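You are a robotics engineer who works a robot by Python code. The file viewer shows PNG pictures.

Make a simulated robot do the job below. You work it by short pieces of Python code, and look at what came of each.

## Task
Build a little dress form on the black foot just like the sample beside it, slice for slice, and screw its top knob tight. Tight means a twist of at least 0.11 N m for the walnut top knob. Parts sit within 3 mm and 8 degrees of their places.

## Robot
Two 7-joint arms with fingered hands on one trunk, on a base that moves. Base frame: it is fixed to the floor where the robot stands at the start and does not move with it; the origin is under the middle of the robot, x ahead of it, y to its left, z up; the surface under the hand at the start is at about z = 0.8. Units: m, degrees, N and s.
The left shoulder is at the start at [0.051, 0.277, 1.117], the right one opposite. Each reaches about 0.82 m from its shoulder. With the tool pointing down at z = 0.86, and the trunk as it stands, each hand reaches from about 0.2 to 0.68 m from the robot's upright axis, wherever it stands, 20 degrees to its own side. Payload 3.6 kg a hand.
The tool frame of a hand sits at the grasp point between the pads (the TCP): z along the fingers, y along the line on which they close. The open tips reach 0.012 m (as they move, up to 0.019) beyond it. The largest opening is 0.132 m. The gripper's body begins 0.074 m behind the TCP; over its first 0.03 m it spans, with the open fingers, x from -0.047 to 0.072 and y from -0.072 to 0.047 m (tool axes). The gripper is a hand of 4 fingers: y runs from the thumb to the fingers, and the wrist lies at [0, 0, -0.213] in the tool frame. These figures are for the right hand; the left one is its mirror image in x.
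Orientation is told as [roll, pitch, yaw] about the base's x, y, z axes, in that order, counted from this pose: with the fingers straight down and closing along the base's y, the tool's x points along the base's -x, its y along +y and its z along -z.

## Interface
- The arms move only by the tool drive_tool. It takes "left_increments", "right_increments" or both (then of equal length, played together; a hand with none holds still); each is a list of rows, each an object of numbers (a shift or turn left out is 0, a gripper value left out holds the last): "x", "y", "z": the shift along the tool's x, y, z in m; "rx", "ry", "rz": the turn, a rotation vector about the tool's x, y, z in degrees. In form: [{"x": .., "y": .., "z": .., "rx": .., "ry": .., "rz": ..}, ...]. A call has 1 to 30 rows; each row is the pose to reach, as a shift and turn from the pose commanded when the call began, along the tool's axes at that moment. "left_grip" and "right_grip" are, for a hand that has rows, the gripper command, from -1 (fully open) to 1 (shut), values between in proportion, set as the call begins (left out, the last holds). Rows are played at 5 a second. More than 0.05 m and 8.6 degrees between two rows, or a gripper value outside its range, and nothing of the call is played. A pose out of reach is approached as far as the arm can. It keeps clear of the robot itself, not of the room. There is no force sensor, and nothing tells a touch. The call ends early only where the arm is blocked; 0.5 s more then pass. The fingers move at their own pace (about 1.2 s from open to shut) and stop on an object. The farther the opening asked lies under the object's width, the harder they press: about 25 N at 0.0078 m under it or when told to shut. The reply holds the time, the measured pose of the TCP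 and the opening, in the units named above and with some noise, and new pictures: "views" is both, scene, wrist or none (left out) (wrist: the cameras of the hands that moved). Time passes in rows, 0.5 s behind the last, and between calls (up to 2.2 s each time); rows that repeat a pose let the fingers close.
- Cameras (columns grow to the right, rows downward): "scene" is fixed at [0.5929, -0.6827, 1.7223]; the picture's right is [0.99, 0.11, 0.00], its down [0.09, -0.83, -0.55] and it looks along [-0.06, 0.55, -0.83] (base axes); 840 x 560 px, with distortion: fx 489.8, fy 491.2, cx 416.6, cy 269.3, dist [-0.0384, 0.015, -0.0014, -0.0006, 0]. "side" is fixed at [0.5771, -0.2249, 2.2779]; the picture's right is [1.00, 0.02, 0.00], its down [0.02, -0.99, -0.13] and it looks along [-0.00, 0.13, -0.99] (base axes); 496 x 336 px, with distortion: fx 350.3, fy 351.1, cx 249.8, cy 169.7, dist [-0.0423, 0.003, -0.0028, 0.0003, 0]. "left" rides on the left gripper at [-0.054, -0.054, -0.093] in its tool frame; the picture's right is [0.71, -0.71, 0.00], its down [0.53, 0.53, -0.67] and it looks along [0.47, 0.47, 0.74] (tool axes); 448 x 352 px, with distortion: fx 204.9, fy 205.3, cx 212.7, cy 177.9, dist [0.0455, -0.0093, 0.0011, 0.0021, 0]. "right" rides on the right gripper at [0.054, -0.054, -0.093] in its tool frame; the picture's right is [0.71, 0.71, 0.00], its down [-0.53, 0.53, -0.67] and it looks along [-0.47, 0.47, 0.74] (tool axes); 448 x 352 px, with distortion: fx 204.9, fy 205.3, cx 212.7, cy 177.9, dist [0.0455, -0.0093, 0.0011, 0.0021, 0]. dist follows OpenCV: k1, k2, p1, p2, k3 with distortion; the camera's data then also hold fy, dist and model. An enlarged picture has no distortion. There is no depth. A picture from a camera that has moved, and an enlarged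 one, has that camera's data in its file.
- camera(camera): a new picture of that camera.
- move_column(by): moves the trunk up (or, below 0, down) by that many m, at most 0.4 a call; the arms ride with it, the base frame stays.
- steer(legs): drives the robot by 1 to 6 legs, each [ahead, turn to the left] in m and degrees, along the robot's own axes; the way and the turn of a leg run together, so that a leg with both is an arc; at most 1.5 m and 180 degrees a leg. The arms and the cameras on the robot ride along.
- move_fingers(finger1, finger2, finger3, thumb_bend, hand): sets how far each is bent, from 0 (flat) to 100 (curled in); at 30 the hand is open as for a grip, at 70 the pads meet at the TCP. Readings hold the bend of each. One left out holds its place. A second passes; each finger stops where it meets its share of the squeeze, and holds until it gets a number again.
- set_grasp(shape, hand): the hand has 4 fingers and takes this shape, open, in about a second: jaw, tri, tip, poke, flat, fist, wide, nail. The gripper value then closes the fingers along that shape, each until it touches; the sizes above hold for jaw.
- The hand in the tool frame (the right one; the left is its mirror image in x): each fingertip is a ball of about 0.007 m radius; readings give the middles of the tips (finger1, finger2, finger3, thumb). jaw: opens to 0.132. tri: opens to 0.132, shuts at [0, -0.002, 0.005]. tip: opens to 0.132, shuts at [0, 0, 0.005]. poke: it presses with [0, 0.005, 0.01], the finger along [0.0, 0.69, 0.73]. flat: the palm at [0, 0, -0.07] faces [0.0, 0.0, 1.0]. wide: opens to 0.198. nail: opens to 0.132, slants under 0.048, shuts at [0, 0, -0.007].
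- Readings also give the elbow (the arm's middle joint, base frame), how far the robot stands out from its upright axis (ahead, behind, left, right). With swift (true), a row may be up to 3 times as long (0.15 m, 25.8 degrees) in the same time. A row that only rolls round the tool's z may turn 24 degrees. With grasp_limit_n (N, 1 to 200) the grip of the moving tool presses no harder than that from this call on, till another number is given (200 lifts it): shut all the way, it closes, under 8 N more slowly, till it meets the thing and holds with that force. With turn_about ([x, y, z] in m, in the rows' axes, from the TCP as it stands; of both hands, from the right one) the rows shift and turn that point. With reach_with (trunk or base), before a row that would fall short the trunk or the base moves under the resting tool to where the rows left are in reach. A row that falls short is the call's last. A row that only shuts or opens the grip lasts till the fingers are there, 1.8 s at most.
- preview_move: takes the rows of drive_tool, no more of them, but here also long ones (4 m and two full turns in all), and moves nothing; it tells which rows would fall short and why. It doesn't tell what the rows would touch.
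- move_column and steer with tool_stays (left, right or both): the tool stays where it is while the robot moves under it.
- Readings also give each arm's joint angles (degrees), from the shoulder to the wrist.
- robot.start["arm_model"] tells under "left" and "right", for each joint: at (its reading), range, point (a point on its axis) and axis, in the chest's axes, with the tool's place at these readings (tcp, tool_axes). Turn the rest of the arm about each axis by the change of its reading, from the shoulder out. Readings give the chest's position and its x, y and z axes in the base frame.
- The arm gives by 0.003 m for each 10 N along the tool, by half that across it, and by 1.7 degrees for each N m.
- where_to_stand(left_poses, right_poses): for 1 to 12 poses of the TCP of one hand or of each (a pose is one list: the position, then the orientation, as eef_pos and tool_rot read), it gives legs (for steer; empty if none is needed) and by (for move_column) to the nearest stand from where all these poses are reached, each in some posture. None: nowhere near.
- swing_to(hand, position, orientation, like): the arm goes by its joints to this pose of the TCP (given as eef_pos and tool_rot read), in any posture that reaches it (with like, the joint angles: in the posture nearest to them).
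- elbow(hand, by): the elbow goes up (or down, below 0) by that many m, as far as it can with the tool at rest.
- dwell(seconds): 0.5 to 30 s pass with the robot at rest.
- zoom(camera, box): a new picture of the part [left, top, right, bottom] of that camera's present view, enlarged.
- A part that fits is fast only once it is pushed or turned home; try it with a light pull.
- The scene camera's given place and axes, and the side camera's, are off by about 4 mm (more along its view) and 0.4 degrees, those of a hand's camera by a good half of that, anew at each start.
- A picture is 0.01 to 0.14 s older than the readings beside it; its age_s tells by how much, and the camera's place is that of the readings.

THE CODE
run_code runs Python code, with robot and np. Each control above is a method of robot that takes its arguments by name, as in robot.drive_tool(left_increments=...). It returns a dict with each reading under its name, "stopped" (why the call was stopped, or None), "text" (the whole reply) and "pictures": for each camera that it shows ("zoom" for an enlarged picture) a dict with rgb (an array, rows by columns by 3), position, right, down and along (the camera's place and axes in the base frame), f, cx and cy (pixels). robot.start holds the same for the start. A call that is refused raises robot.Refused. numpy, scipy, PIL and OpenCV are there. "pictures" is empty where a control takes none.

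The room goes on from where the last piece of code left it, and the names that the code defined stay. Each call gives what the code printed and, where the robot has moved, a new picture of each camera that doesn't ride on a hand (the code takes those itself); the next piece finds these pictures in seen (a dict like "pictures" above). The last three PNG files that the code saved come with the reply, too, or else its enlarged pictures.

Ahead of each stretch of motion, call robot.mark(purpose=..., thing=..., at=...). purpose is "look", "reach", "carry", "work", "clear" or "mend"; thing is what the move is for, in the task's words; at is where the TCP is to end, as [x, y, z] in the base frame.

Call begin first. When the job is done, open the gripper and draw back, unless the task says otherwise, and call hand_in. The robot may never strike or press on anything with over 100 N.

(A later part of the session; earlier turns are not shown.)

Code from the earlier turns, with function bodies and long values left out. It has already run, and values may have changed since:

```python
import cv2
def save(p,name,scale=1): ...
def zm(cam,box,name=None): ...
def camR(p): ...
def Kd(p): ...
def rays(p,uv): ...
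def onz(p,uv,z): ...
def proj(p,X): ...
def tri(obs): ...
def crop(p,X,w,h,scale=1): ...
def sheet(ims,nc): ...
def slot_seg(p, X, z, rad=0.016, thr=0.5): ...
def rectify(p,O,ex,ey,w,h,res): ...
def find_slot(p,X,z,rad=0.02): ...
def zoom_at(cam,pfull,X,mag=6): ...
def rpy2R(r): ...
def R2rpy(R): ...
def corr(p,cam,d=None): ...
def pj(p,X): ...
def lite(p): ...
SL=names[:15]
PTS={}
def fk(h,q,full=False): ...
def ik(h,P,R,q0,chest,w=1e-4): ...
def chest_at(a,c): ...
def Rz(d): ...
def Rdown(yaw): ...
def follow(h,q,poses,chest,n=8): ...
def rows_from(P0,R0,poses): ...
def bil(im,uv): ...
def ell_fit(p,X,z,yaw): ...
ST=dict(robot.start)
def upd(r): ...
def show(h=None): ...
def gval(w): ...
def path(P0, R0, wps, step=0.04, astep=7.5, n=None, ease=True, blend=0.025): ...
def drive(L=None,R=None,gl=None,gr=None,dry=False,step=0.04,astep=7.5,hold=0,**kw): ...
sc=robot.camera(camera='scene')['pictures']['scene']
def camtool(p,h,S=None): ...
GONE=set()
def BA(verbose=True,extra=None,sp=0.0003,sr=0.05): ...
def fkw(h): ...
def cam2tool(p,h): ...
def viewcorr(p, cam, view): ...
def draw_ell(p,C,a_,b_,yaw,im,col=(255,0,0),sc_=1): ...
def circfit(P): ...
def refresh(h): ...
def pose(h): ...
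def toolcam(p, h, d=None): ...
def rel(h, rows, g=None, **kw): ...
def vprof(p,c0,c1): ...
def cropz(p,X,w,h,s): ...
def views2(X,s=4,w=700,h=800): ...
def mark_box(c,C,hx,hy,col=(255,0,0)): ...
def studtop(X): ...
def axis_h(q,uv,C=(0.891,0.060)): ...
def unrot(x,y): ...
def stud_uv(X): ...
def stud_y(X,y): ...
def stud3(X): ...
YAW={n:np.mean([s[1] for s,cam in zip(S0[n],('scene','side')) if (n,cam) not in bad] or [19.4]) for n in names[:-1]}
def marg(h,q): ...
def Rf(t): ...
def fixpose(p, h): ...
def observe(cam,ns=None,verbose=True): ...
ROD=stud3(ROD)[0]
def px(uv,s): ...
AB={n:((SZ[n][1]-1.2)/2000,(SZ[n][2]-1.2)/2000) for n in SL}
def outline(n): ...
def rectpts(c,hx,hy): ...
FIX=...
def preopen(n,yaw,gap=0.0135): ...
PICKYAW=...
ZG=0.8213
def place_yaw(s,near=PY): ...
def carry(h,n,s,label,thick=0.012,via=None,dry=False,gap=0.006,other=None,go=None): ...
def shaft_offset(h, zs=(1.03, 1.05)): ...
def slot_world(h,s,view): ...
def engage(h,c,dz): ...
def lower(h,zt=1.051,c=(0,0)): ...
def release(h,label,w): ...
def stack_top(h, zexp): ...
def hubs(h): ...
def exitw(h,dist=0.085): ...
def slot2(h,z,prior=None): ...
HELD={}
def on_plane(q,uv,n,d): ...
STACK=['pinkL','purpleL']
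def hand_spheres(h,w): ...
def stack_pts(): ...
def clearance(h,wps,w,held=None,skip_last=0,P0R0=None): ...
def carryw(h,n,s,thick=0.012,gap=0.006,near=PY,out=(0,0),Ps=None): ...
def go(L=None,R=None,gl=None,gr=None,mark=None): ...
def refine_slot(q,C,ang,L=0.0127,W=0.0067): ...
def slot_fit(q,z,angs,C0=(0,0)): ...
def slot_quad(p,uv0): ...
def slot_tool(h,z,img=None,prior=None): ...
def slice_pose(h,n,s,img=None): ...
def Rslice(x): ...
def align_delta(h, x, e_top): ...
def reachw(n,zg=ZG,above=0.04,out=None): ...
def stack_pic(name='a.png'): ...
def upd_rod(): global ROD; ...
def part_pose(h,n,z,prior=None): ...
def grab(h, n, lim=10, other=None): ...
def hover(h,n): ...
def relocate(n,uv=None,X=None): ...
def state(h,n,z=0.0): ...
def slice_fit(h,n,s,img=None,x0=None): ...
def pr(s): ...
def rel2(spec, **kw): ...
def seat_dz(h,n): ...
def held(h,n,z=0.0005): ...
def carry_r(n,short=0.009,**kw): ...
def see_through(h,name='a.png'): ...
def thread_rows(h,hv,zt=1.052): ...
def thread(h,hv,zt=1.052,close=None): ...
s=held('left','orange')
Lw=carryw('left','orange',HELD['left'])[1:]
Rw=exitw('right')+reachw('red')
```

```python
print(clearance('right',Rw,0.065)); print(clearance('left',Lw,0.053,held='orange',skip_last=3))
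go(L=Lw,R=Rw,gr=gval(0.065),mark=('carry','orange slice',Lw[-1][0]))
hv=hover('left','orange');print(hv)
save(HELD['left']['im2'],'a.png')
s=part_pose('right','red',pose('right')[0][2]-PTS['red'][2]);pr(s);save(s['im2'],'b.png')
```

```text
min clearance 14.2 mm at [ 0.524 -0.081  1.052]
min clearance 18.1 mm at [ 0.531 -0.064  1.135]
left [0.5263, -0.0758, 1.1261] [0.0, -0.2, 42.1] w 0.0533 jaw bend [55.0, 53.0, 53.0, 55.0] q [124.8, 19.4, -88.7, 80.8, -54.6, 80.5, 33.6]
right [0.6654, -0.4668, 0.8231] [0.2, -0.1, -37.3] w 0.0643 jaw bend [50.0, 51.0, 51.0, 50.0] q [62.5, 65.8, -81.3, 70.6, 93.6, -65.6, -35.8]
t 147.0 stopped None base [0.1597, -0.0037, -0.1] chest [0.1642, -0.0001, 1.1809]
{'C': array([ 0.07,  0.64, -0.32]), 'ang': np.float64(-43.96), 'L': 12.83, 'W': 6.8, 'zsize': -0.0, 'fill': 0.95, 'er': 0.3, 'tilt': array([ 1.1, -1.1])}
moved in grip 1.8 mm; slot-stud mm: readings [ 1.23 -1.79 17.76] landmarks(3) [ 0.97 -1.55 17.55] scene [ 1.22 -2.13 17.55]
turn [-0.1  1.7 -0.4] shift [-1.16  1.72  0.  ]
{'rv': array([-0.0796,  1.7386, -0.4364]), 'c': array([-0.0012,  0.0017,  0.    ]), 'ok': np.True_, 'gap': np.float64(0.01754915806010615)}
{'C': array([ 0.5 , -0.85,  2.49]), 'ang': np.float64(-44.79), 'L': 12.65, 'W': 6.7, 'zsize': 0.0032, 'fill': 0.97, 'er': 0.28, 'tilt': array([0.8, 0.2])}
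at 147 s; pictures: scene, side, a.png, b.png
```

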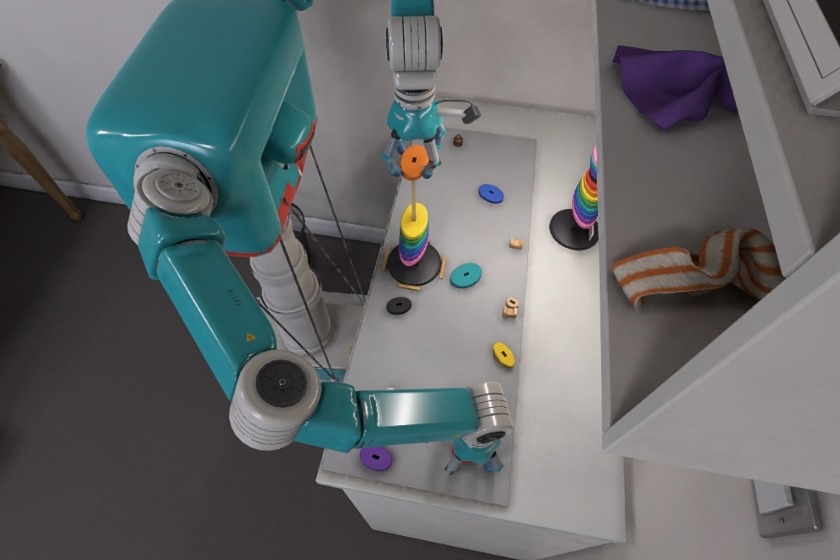

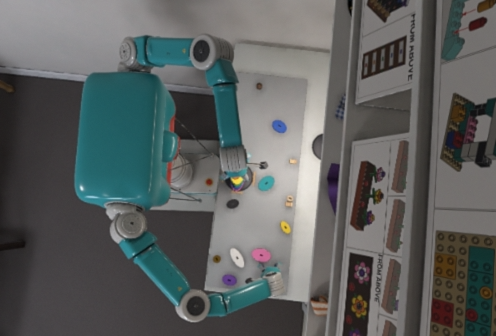

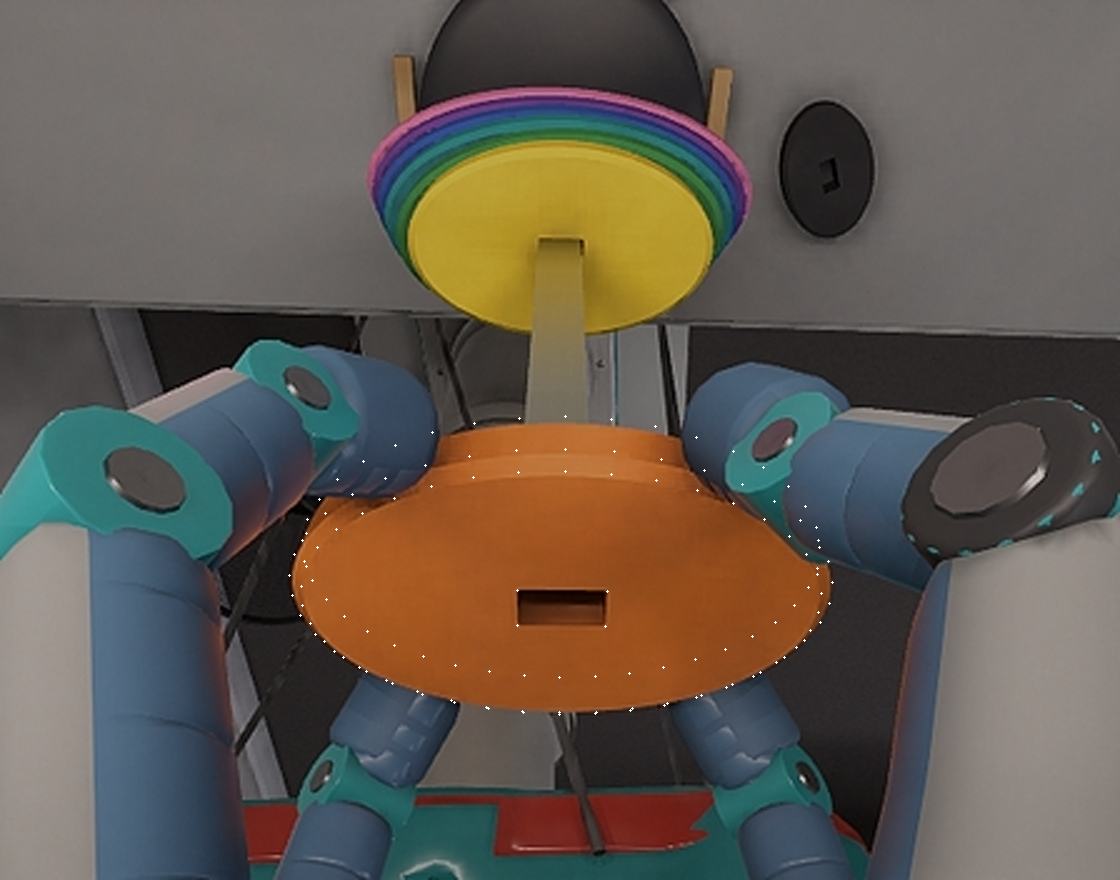

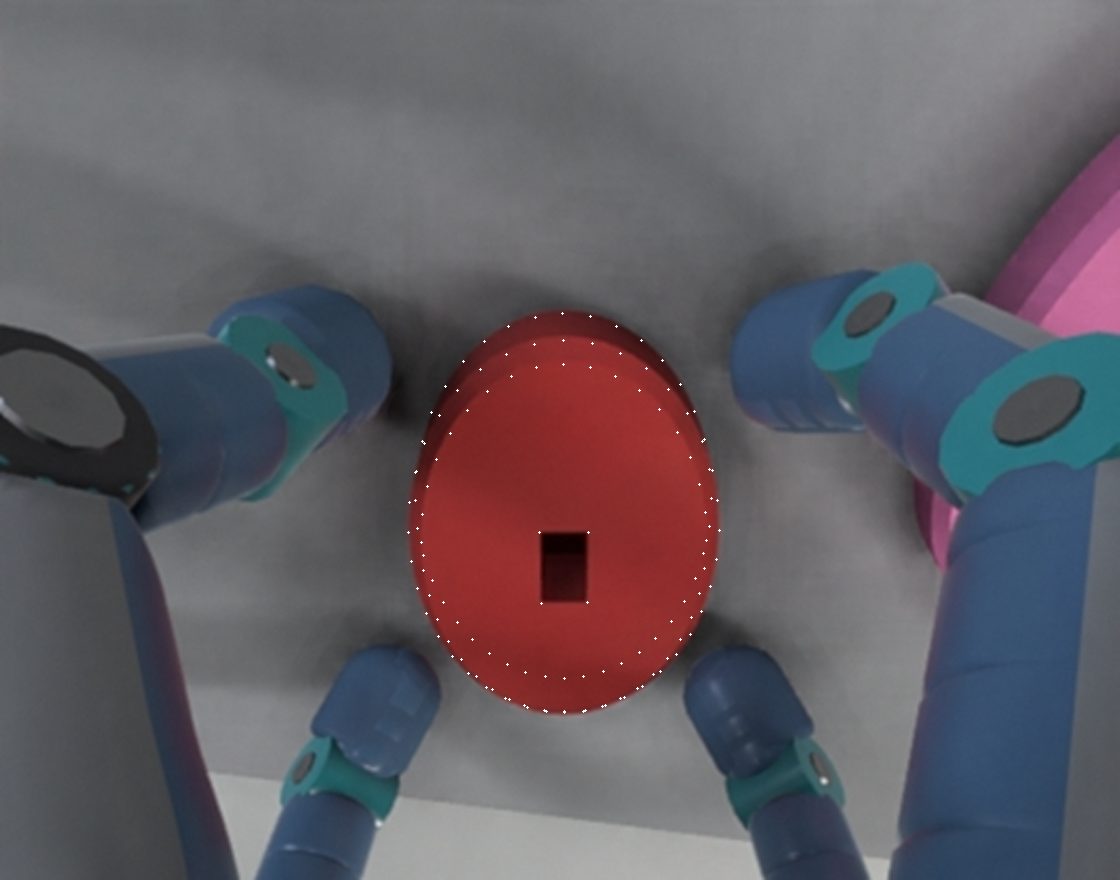

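```python
robot.mark(purpose='carry',thing='orange slice',at=[float(ROD[0]),float(ROD[1]),1.052])
p=thread('left',hv,close=('right','red'));save(cv2.resize(p['rgb'],None,fx=2,fy=2),'a.png');show()
```

```text
before closing red [ 0.51 -0.86  2.52] -44.76 12.83 6.7
left at [ 0.526  -0.0738  1.0528] [1.2, 1.3, 41.5] 0.0533
left [0.5267, -0.0741, 1.0528] [1.2, 1.3, 41.5] w 0.0533 jaw bend [55.0, 53.0, 53.0, 55.0] q [118.9, 17.1, -93.3, 84.9, -58.4, 72.5, 35.0]
right [0.6659, -0.4665, 0.8221] [0.2, -0.1, -37.3] w 0.0482 jaw bend [55.0, 56.0, 56.0, 56.0] q [62.2, 65.4, -81.3, 70.1, 93.5, -65.3, -36.1]
t 149.3 stopped None base [0.1597, -0.0037, -0.1] chest [0.1641, -0.0002, 1.1826]
at 149 s; pictures: scene, side, a.png
```

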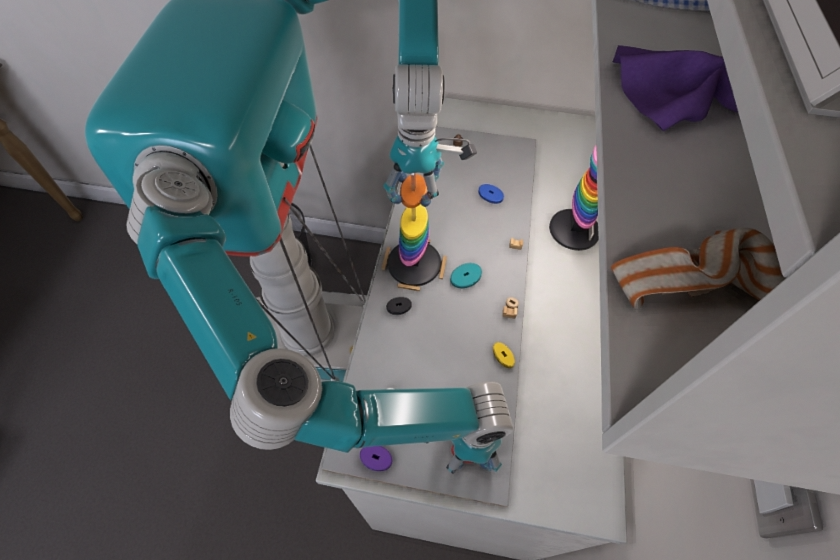

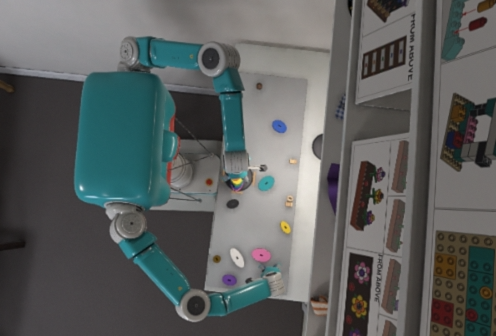

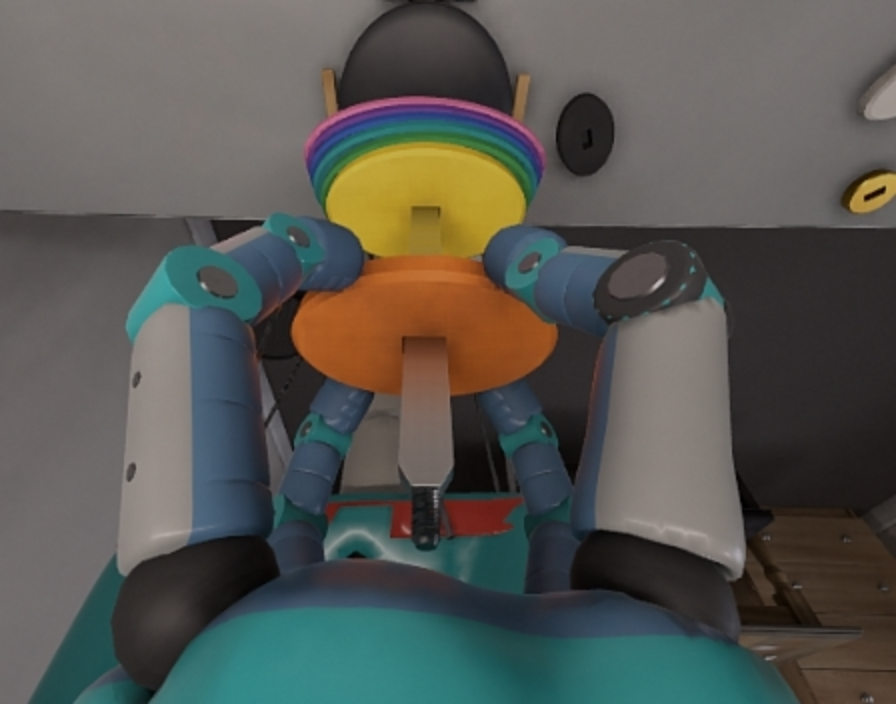

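```python
robot.mark(purpose='clear',thing='orange slice',at=list(map(float,pose('left')[0])))
rel2({'left':([([0,0,0],)]*2,gval(0.069)),'right':([([0,0,0.007],),([0,0,0.015],)],None)})
STACK.append('orange');show()
s=held('right','red');save(s['im2'],'b.png')
stack_pic('a.png')
print(PTS['blueS'],PICKYAW['blueS'],preopen('blueS',PICKYAW['blueS']))
```

```text
left [0.5268, -0.074, 1.0531] [1.1, 1.3, 41.5] w 0.0655 jaw bend [51.0, 49.0, 49.0, 51.0] q [118.9, 17.1, -93.3, 84.9, -58.4, 72.5, 35.0]
right [0.6679, -0.4662, 0.8372] [0.2, -0.2, -37.3] w 0.0482 jaw bend [55.0, 56.0, 56.0, 56.0] q [63.2, 66.8, -80.8, 71.8, 93.6, -66.8, -35.4]
t 150.2 stopped None base [0.1597, -0.0037, -0.1] chest [0.1642, -0.0002, 1.1826]
red t 150.2 z 0.8371 w 0.0482 r [0.0312, 0.031, 0.0302, 0.0308]
{'C': array([ 0.66, -0.94,  1.04]), 'ang': np.float64(-44.87), 'L': 12.68, 'W': 6.65, 'zsize': 0.0008, 'fill': 0.96, 'er': 0.26, 'tilt': array([1. , 0.1])}
[0.6924 0.1464 0.8205] 101.4 (np.float64(0.069), (np.float64(0.10552330939750662), 'rest1'))
at 150 s; pictures: scene, side, b.png, a.png
```

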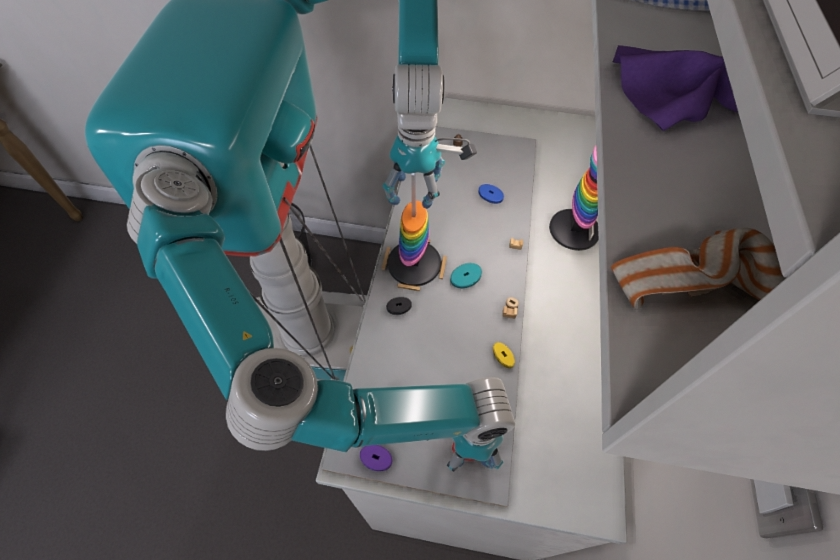

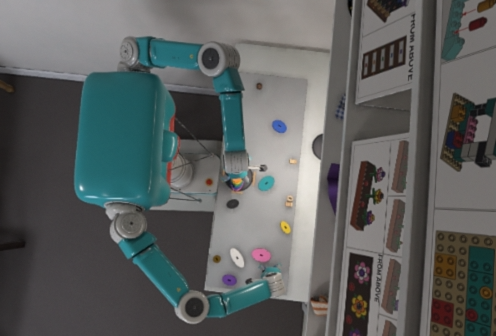

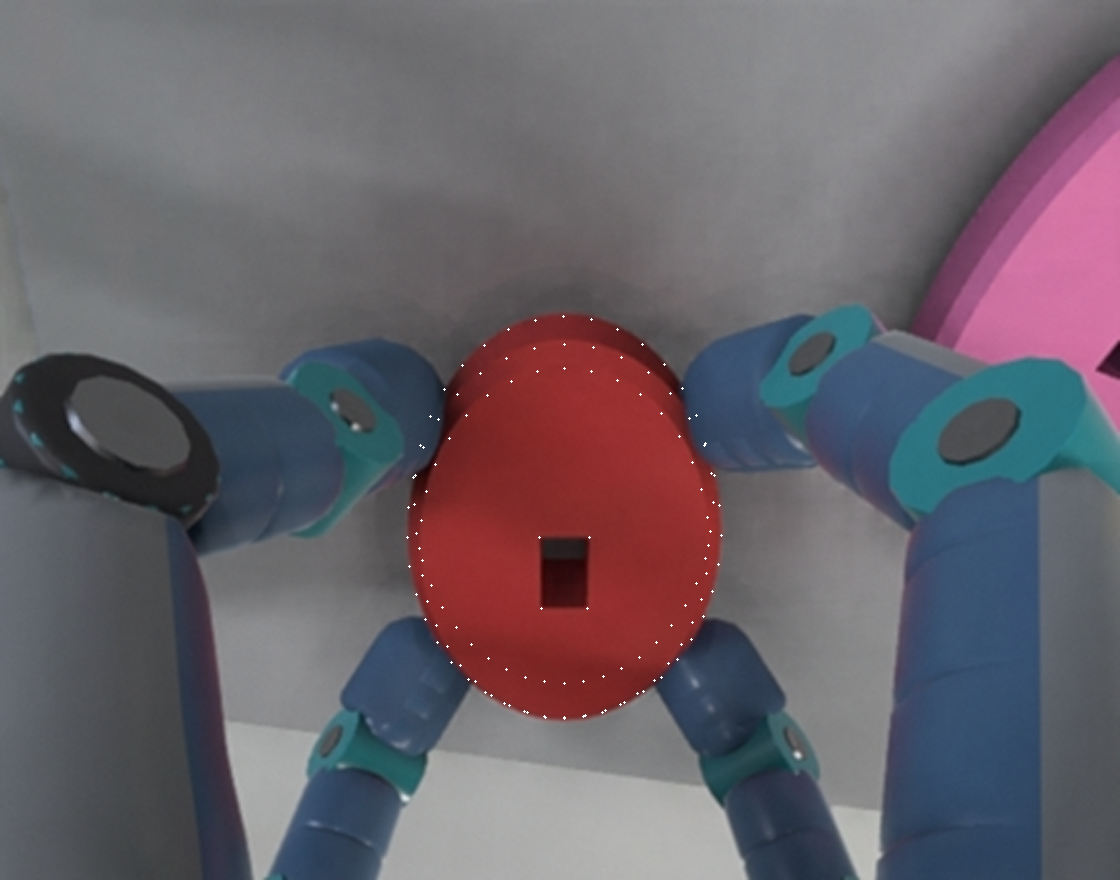

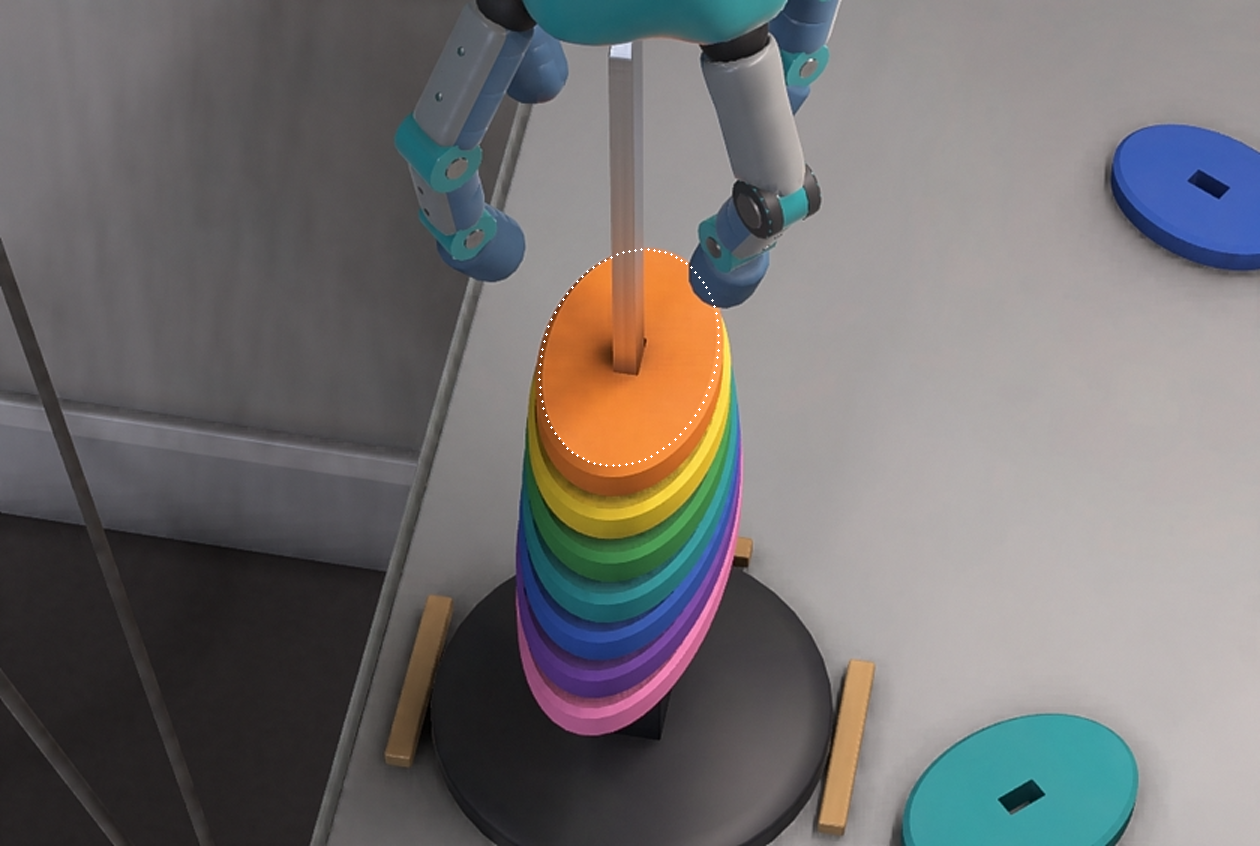

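```python
Lw=exitw('left')+reachw('blueS');Rw=carry_r('red')
print(clearance('left',Lw,0.069)); print(clearance('right',Rw,0.048,held='red',skip_last=3))
go(L=Lw,R=Rw,gl=gval(0.069),mark=('carry','red slice',Rw[-1][0]))
hv=hover('right','red');print(hv)
hv=see_through('right','a.png')
s=part_pose('left','blueS',pose('left')[0][2]-PTS['blueS'][2]);pr(s);save(s['im2'],'b.png')
```

```text
min clearance 16.3 mm at [ 0.527 -0.067  1.054]
min clearance 14.4 mm at [ 0.529 -0.091  1.135]
left [0.6927, 0.147, 0.824] [0.1, 0.1, 101.1] w 0.0689 jaw bend [49.0, 49.0, 49.0, 49.0] q [91.0, 27.9, -114.8, 67.4, -67.8, 53.5, 60.0]
right [0.5248, -0.081, 1.1264] [0.1, 0.2, 40.6] w 0.0482 jaw bend [55.0, 56.0, 56.0, 56.0] q [102.1, 43.9, -67.1, 108.2, 110.3, -95.6, -42.7]
t 153.9 stopped None base [0.1597, -0.0037, -0.1] chest [0.1637, 0.0006, 1.1822]
{'C': array([ 0.35, -0.63,  1.18]), 'ang': np.float64(-44.38), 'L': 12.64, 'W': 6.69, 'zsize': 0.0013, 'fill': 0.96, 'er': 0.35, 'tilt': array([ 1.2, -1.2])}
moved in grip 0.5 mm; slot-stud mm: readings [-0.43 -7.15 16.45] landmarks(1) [-0.77 -7.2  16.35] scene None
turn [0.1 1.5 0.7] shift [0.8  7.19 0.  ]
{'rv': array([0.   , 0.   , 0.693]), 'c': array([0.0008, 0.0072, 0.    ]), 'ok': np.False_, 'gap': np.float64(0.016349452248480834)}
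stud vs readings (ex,ey) mm -0.52 0.12 score 0.24
turn [0.  0.  0.7] shift [-0.06  7.3   0.  ]
{'C': array([-0.65, -0.26,  0.8 ]), 'ang': np.float64(-44.8), 'L': 12.84, 'W': 6.88, 'zsize': 0.0004, 'fill': 0.98, 'er': 0.31, 'tilt': array([ 0.5, -1. ])}
at 154 s; pictures: scene, side, a.png, b.png
```

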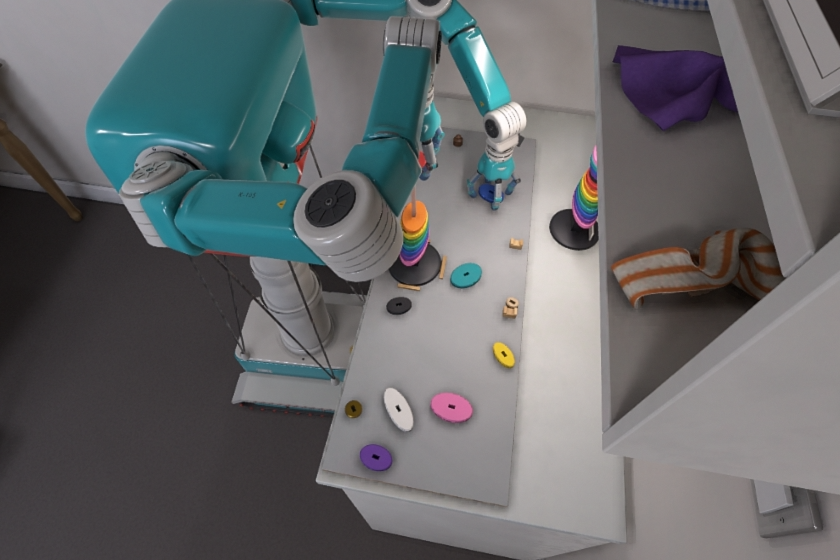

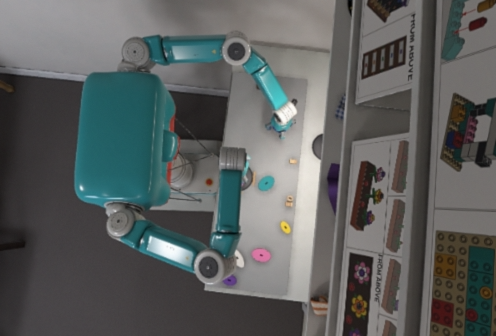

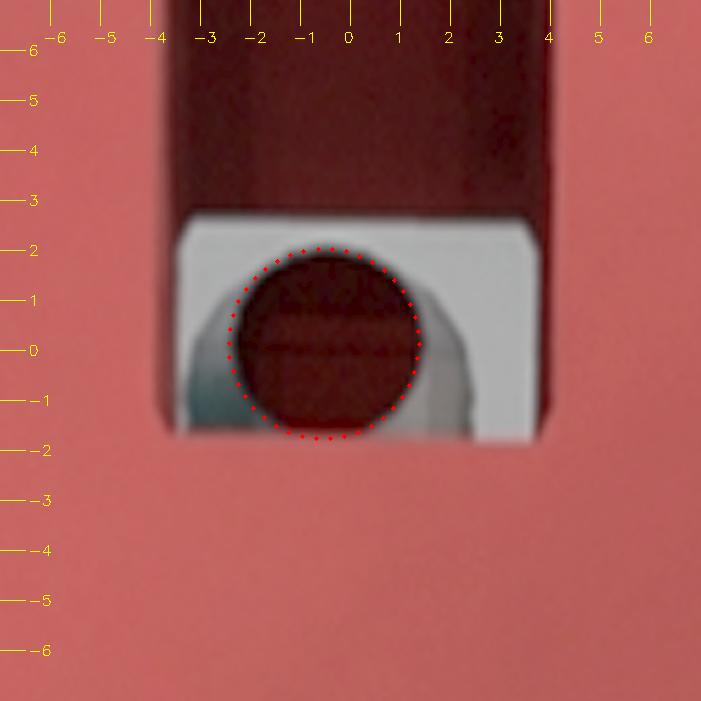

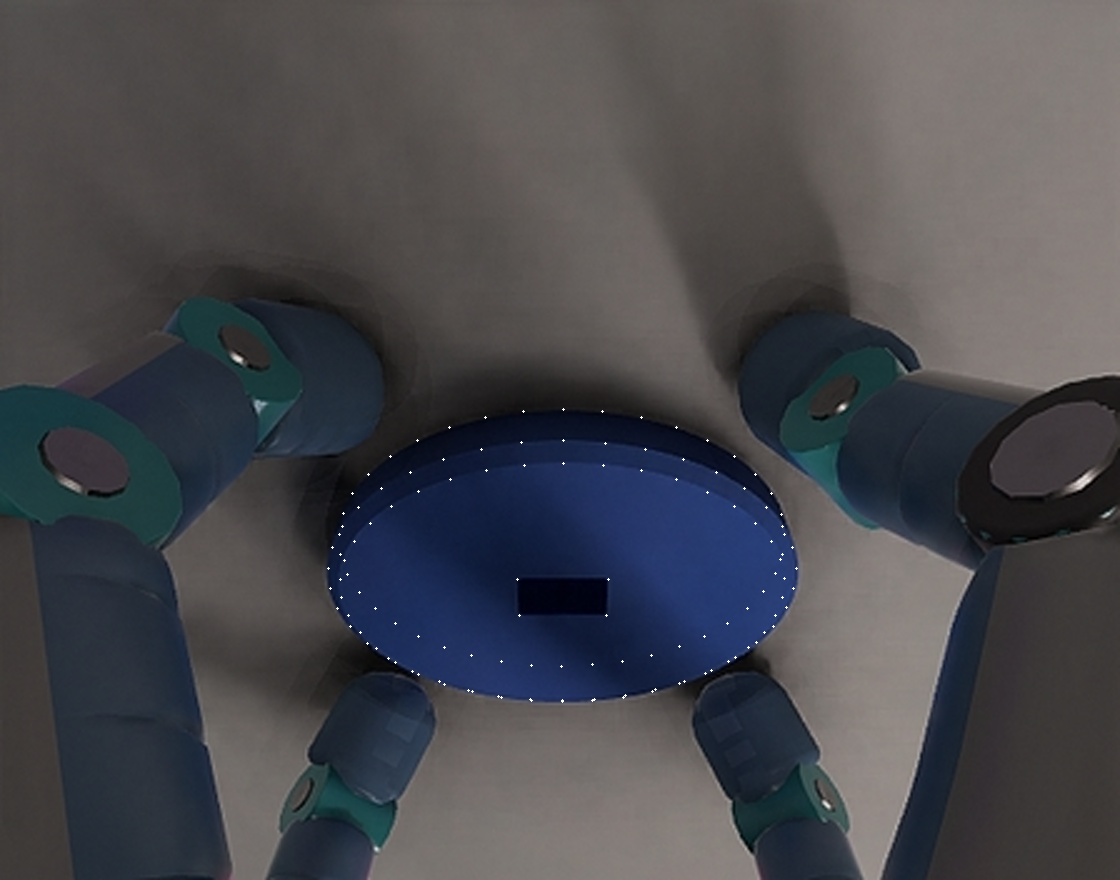

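```python
robot.mark(purpose='carry',thing='red slice',at=[float(ROD[0]),float(ROD[1]),1.052])
p=thread('right',hv);save(cv2.resize(p['rgb'],None,fx=2,fy=2),'a.png');show()
print(PTS['black'],YAW['black'],PICKYAW.get('black'),FIX.keys())
for y in (19.4,109.4,-70.6,64.4,-25.6): print(y,preopen('black',y),preopen('black',y,gap=0.011))
```

```text
right at [ 0.5246 -0.0734  1.0517] [0.1, 0.3, 41.0] 0.0482
left [0.6924, 0.147, 0.824] [0.1, 0.1, 101.1] w 0.0689 jaw bend [49.0, 49.0, 49.0, 49.0] q [91.3, 28.2, -114.8, 67.9, -67.7, 53.6, 60.2]
right [0.5248, -0.0739, 1.0523] [0.1, 0.3, 41.0] w 0.0482 jaw bend [55.0, 56.0, 56.0, 56.0] q [96.7, 41.3, -73.0, 111.5, 102.4, -88.8, -40.9]
t 156.4 stopped None base [0.1597, -0.0037, -0.1] chest [0.1636, -0.0005, 1.1789]
[ 0.5041 -0.1879  0.8205] 19.4 -25.6 dict_keys(['rest1', 'rest2', 'knob', 'b1', 'b2', 'b3', 'b4'])
19.4 (np.float64(0.067), (np.float64(0.007879179937519987), 'b4')) (np.float64(0.061), (np.float64(0.009920046739219273), 'b4'))
109.4 (np.float64(0.067), (np.float64(0.007879179937519987), 'b4')) (np.float64(0.062), (np.float64(0.009544790141130152), 'b4'))
-70.6 (np.float64(0.067), (np.float64(0.007879179937519987), 'b4')) (np.float64(0.061), (np.float64(0.009920046739219273), 'b4'))
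64.4 (np.float64(0.057), (np.float64(0.010669039649453859), 'b4')) (np.float64(0.052), (np.float64(0.01301576597342202), 'b4'))
-25.6 (np.float64(0.057), (np.float64(0.010669039649453859), 'b4')) (np.float64(0.052), (np.float64(0.01301576597342202), 'b4'))
at 156 s; pictures: scene, side, a.png
```

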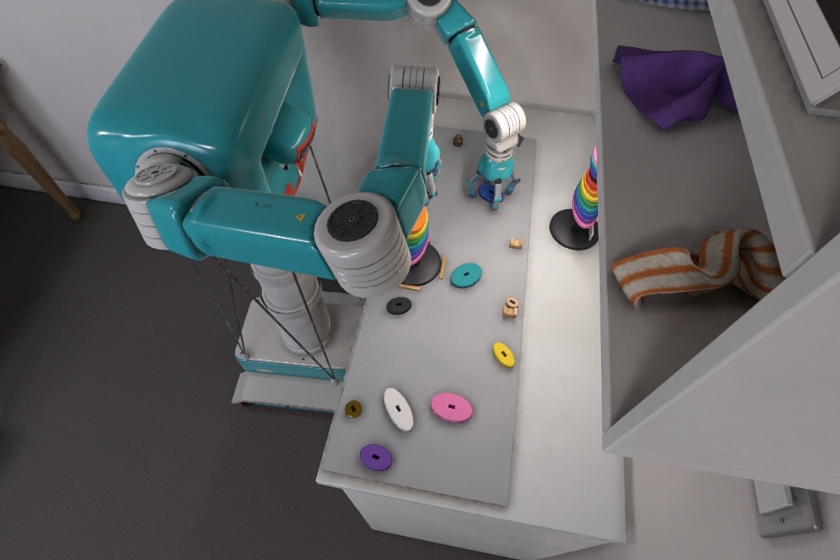

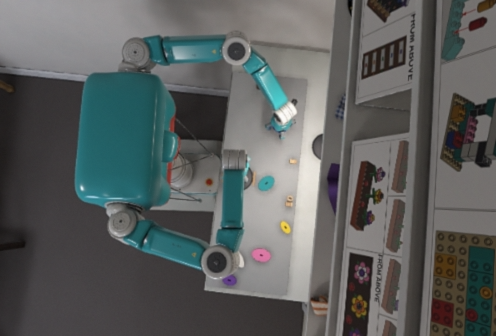

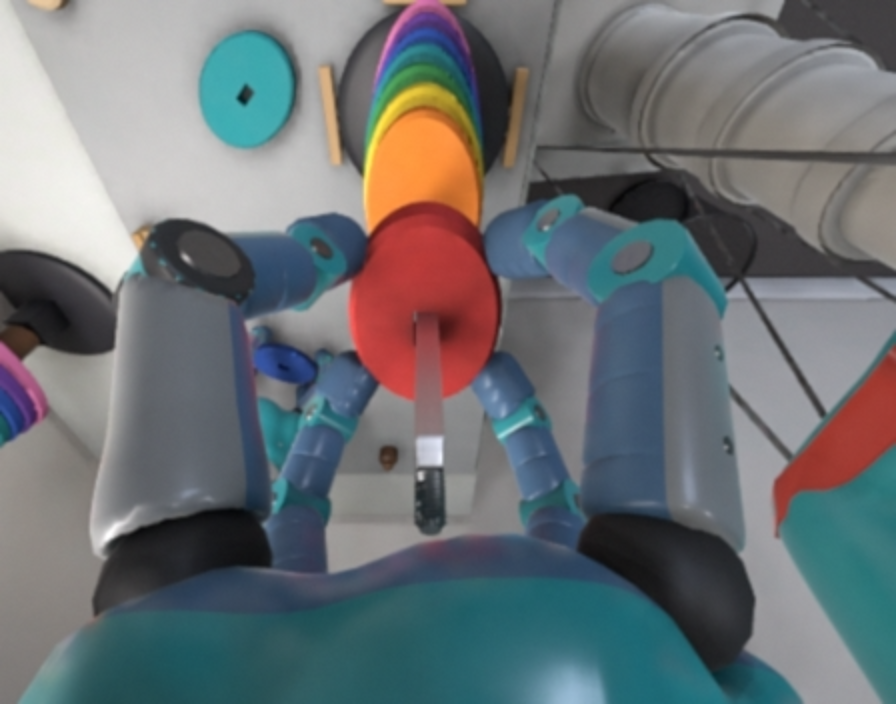

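```python
STACK.append('red')
PICKYAW['black']=19.4
u=Rz(19.4-90)[:,0]   # away from the batten and the skirt
X=PTS['black'].copy();X[2]=ZG;Rg=Rdown(19.4)
Rw=exitw('right')+[(X+0.022*u+[0,0,0.15],Rg),(X+0.012*u+[0,0,0.04],Rg),(X+0.004*u,Rg,0.016)]
print(ZG,clearance('right',Rw,0.064))
for off in (0,0.004,0.006):
    tips=[X[:2]+off*u[:2]+0.039*Rz(19.4+90*k)[:2,0] for k in range(4)]
    print(off,[round(1000*np.linalg.norm(FIX['b4']-t,axis=1).min(),1) for t in tips],[round(1000*np.linalg.norm(outline('black')-t,axis=1).min(),1) for t in tips])
print(FIX['b4'].min(0),FIX['b4'].max(0))
drive(None,Rw,dry=True)
pt=corr(zoom_at('scene',corr(sc,'scene'),PTS['black']+[0,0.02,0],6),'scene');im=cv2.resize(pt['rgb'],None,fx=1.5,fy=1.5,interpolation=cv2.INTER_CUBIC)
im=np.clip((im/255.)**0.6*255,0,255).astype(np.uint8)
draw_ell(pt,PTS['black'],AB['black'][0]-0.002,AB['black'][1]-0.002,19.4,im,(255,255,0),1.5)
for k in range(4): draw_ell(pt,np.r_[X[:2]+0.004*u[:2]+0.039*Rz(19.4+90*k)[:2,0],0.8155],0.009,0.009,0,im,(0,255,0),1.5)
save(im,'a.png')
```

```text
0.8213 min clearance 9.2 mm at [ 0.505 -0.192  0.821]
0 [np.float64(30.8), np.float64(11.1), np.float64(66.1), np.float64(82.2)] [np.float64(12.0), np.float64(20.5), np.float64(12.0), np.float64(20.5)]
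0.004 [np.float64(34.5), np.float64(14.6), np.float64(69.1), np.float64(85.9)] [np.float64(12.3), np.float64(16.5), np.float64(12.3), np.float64(24.5)]
0.006 [np.float64(36.3), np.float64(16.4), np.float64(70.6), np.float64(87.7)] [np.float64(12.7), np.float64(14.5), np.float64(12.7), np.float64(26.5)]
[ 0.4942 -0.1443] [ 0.5447 -0.1325]
12 rows: ['every row is in reach']
at 156 s; pictures: scene, side, a.png
```

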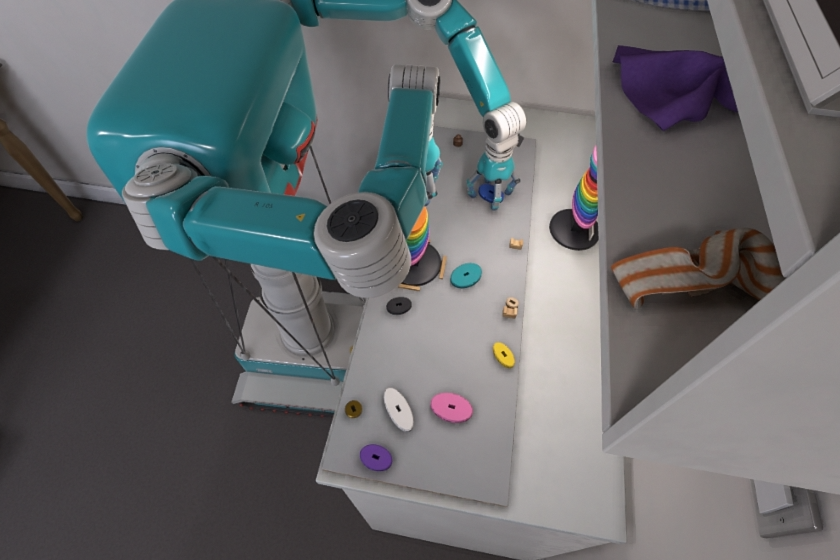

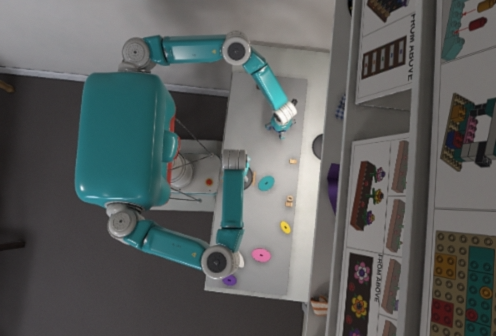

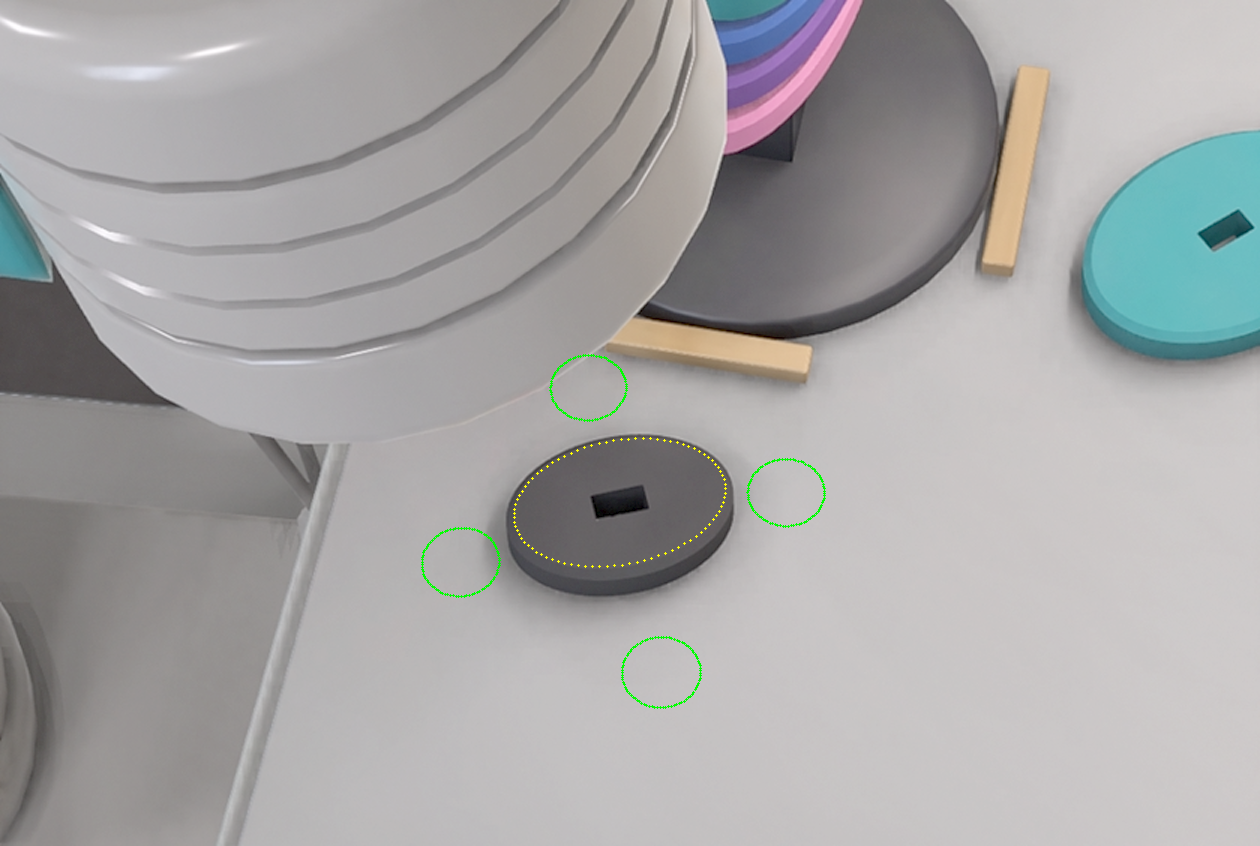

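```python
robot.mark(purpose='clear',thing='red slice',at=list(map(float,pose('right')[0])))
rel2({'right':([([0,0,0],)]*2,gval(0.067))})
p=robot.camera(camera='right')['pictures']['right'];save(cv2.resize(p['rgb'],None,fx=2,fy=2),'a.png');print(ST['right_grip_width'])
Rw=exitw('right')+[(X+0.022*u+[0,0,0.15],Rg),(X+0.012*u+[0,0,0.04],Rg),(X+0.004*u,Rg,0.016)]
print(clearance('right',Rw,0.067))
go(R=Rw,mark=('reach','black slice',Rw[-1][0]))
stack_pic('b.png')
p=robot.camera(camera='right')['pictures']['right'];save(np.clip((cv2.resize(p['rgb'],None,fx=2.5,fy=2.5)/255.)**0.7*255,0,255).astype(np.uint8),'c.png')
```

```text
0.0665
min clearance 9.2 mm at [ 0.505 -0.192  0.821]
left [0.6923, 0.1471, 0.8239] [0.1, 0.0, 101.1] w 0.0689 jaw bend [49.0, 49.0, 49.0, 49.0] q [91.2, 28.0, -114.8, 67.7, -67.7, 53.5, 60.1]
right [0.5076, -0.1918, 0.8231] [0.0, -0.3, 19.6] w 0.0667 jaw bend [50.0, 50.0, 50.0, 50.0] q [67.5, 52.4, -88.3, 119.5, 68.8, -71.9, -25.2]
t 160.4 stopped None base [0.1597, -0.0037, -0.1] chest [0.1635, 0.0012, 1.1804]
at 160 s; pictures: scene, side, a.png, b.png, c.png
```

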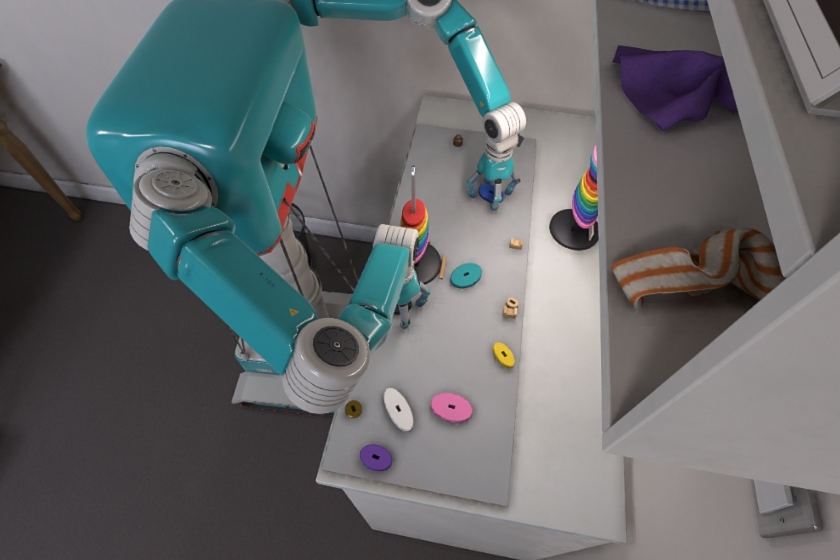

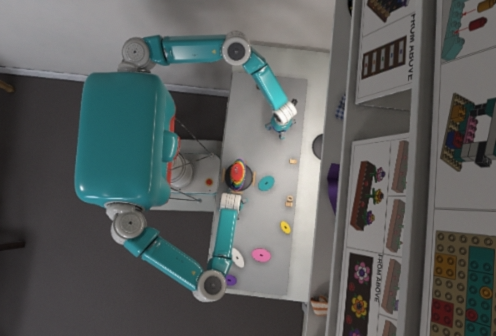

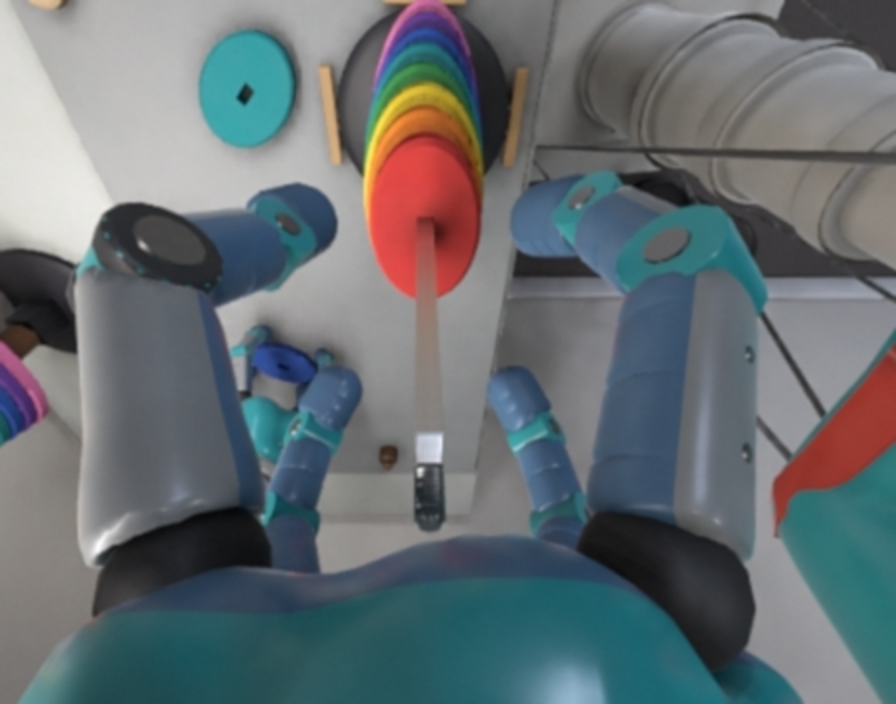

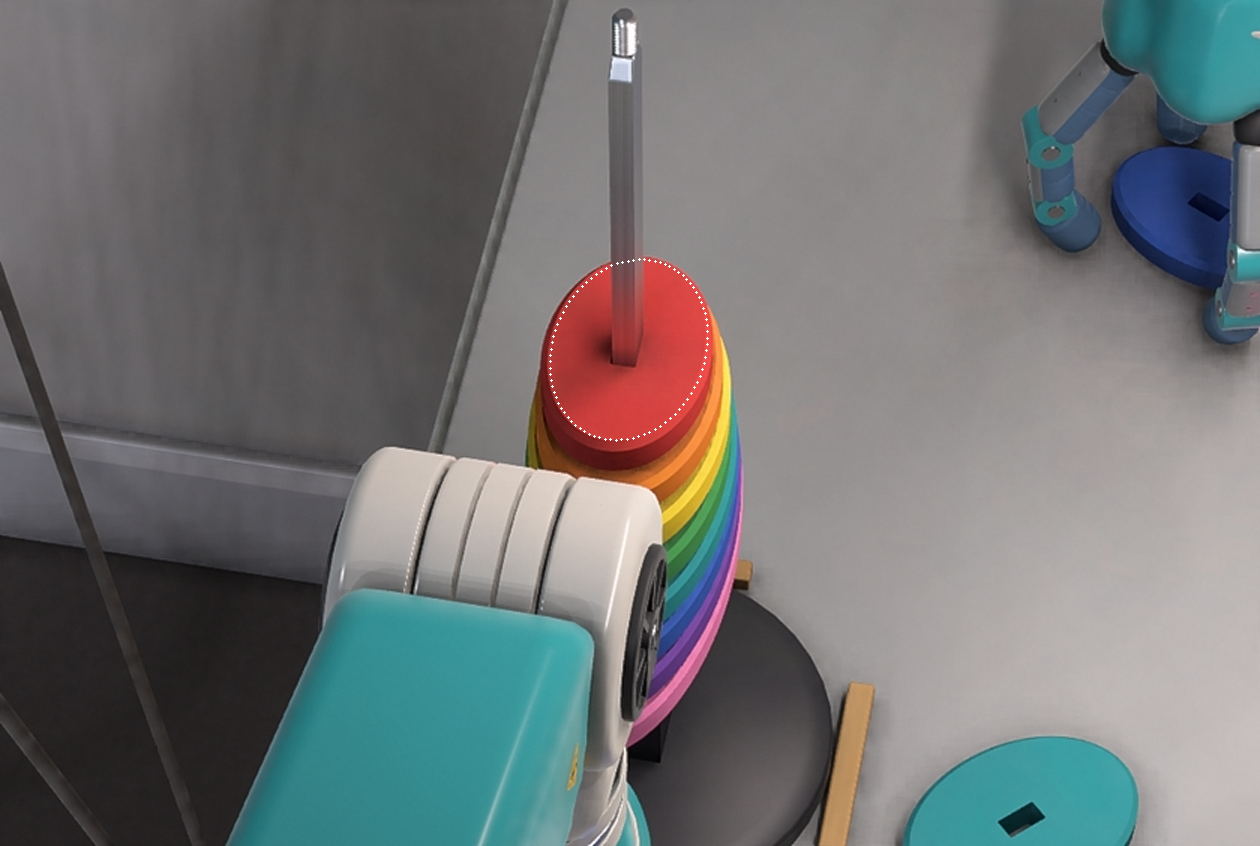

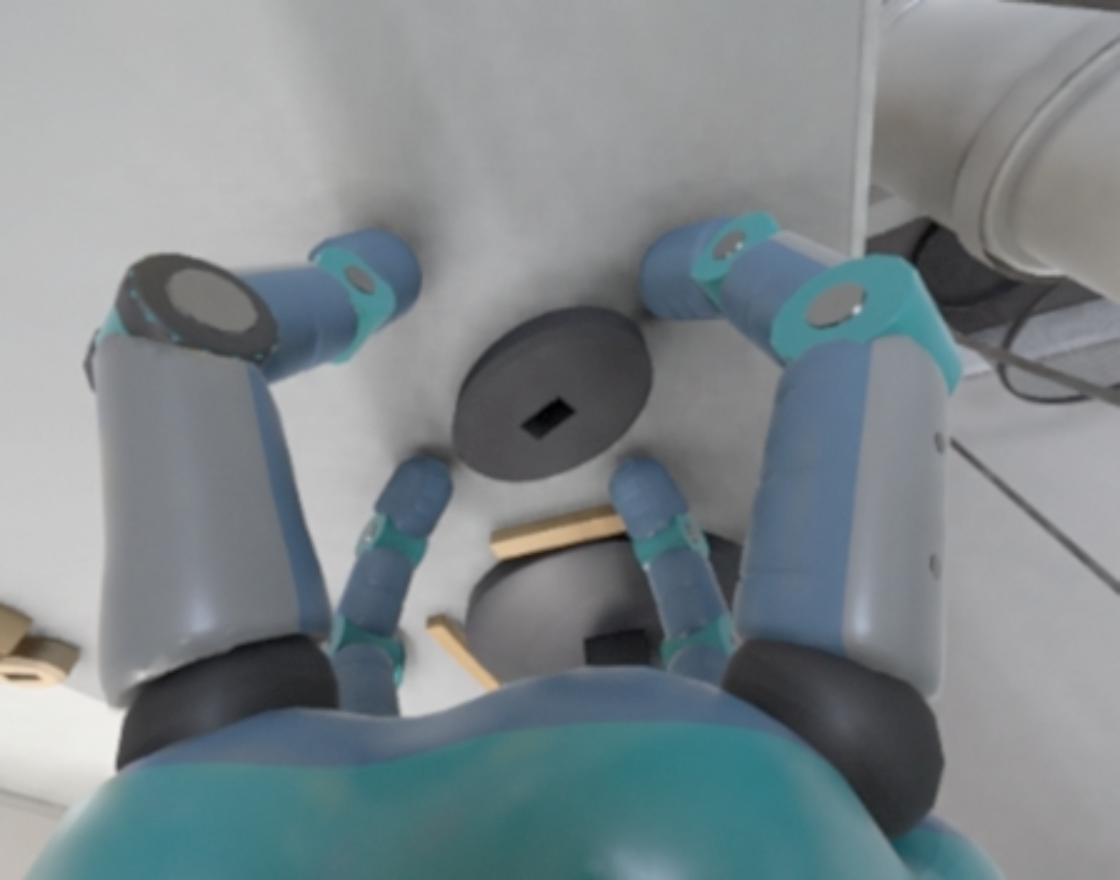

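```python
s=part_pose('right','black',pose('right')[0][2]-PTS['black'][2]);pr(s)
br=lambda im,g=0.6:np.clip((im/255.)**g*255,0,255).astype(np.uint8)
save(br(s['im']),'a.png');save(br(s['im2']),'b.png');print('black' in SL, ST['right_fingertips'])
```

```text
{'C': array([1.27, 3.67, 1.66]), 'ang': np.float64(-0.24), 'L': 12.68, 'W': 6.66, 'zsize': 0.002, 'fill': 0.86, 'er': 0.09, 'tilt': array([2.1, 0.9])}
True [[0.0399, 0.0005, 0.0049], [0.0002, 0.0399, 0.0051], [-0.0394, 0.0002, 0.0051], [0.0002, -0.0398, 0.0047]]
at 160 s; pictures: a.png, b.png
```

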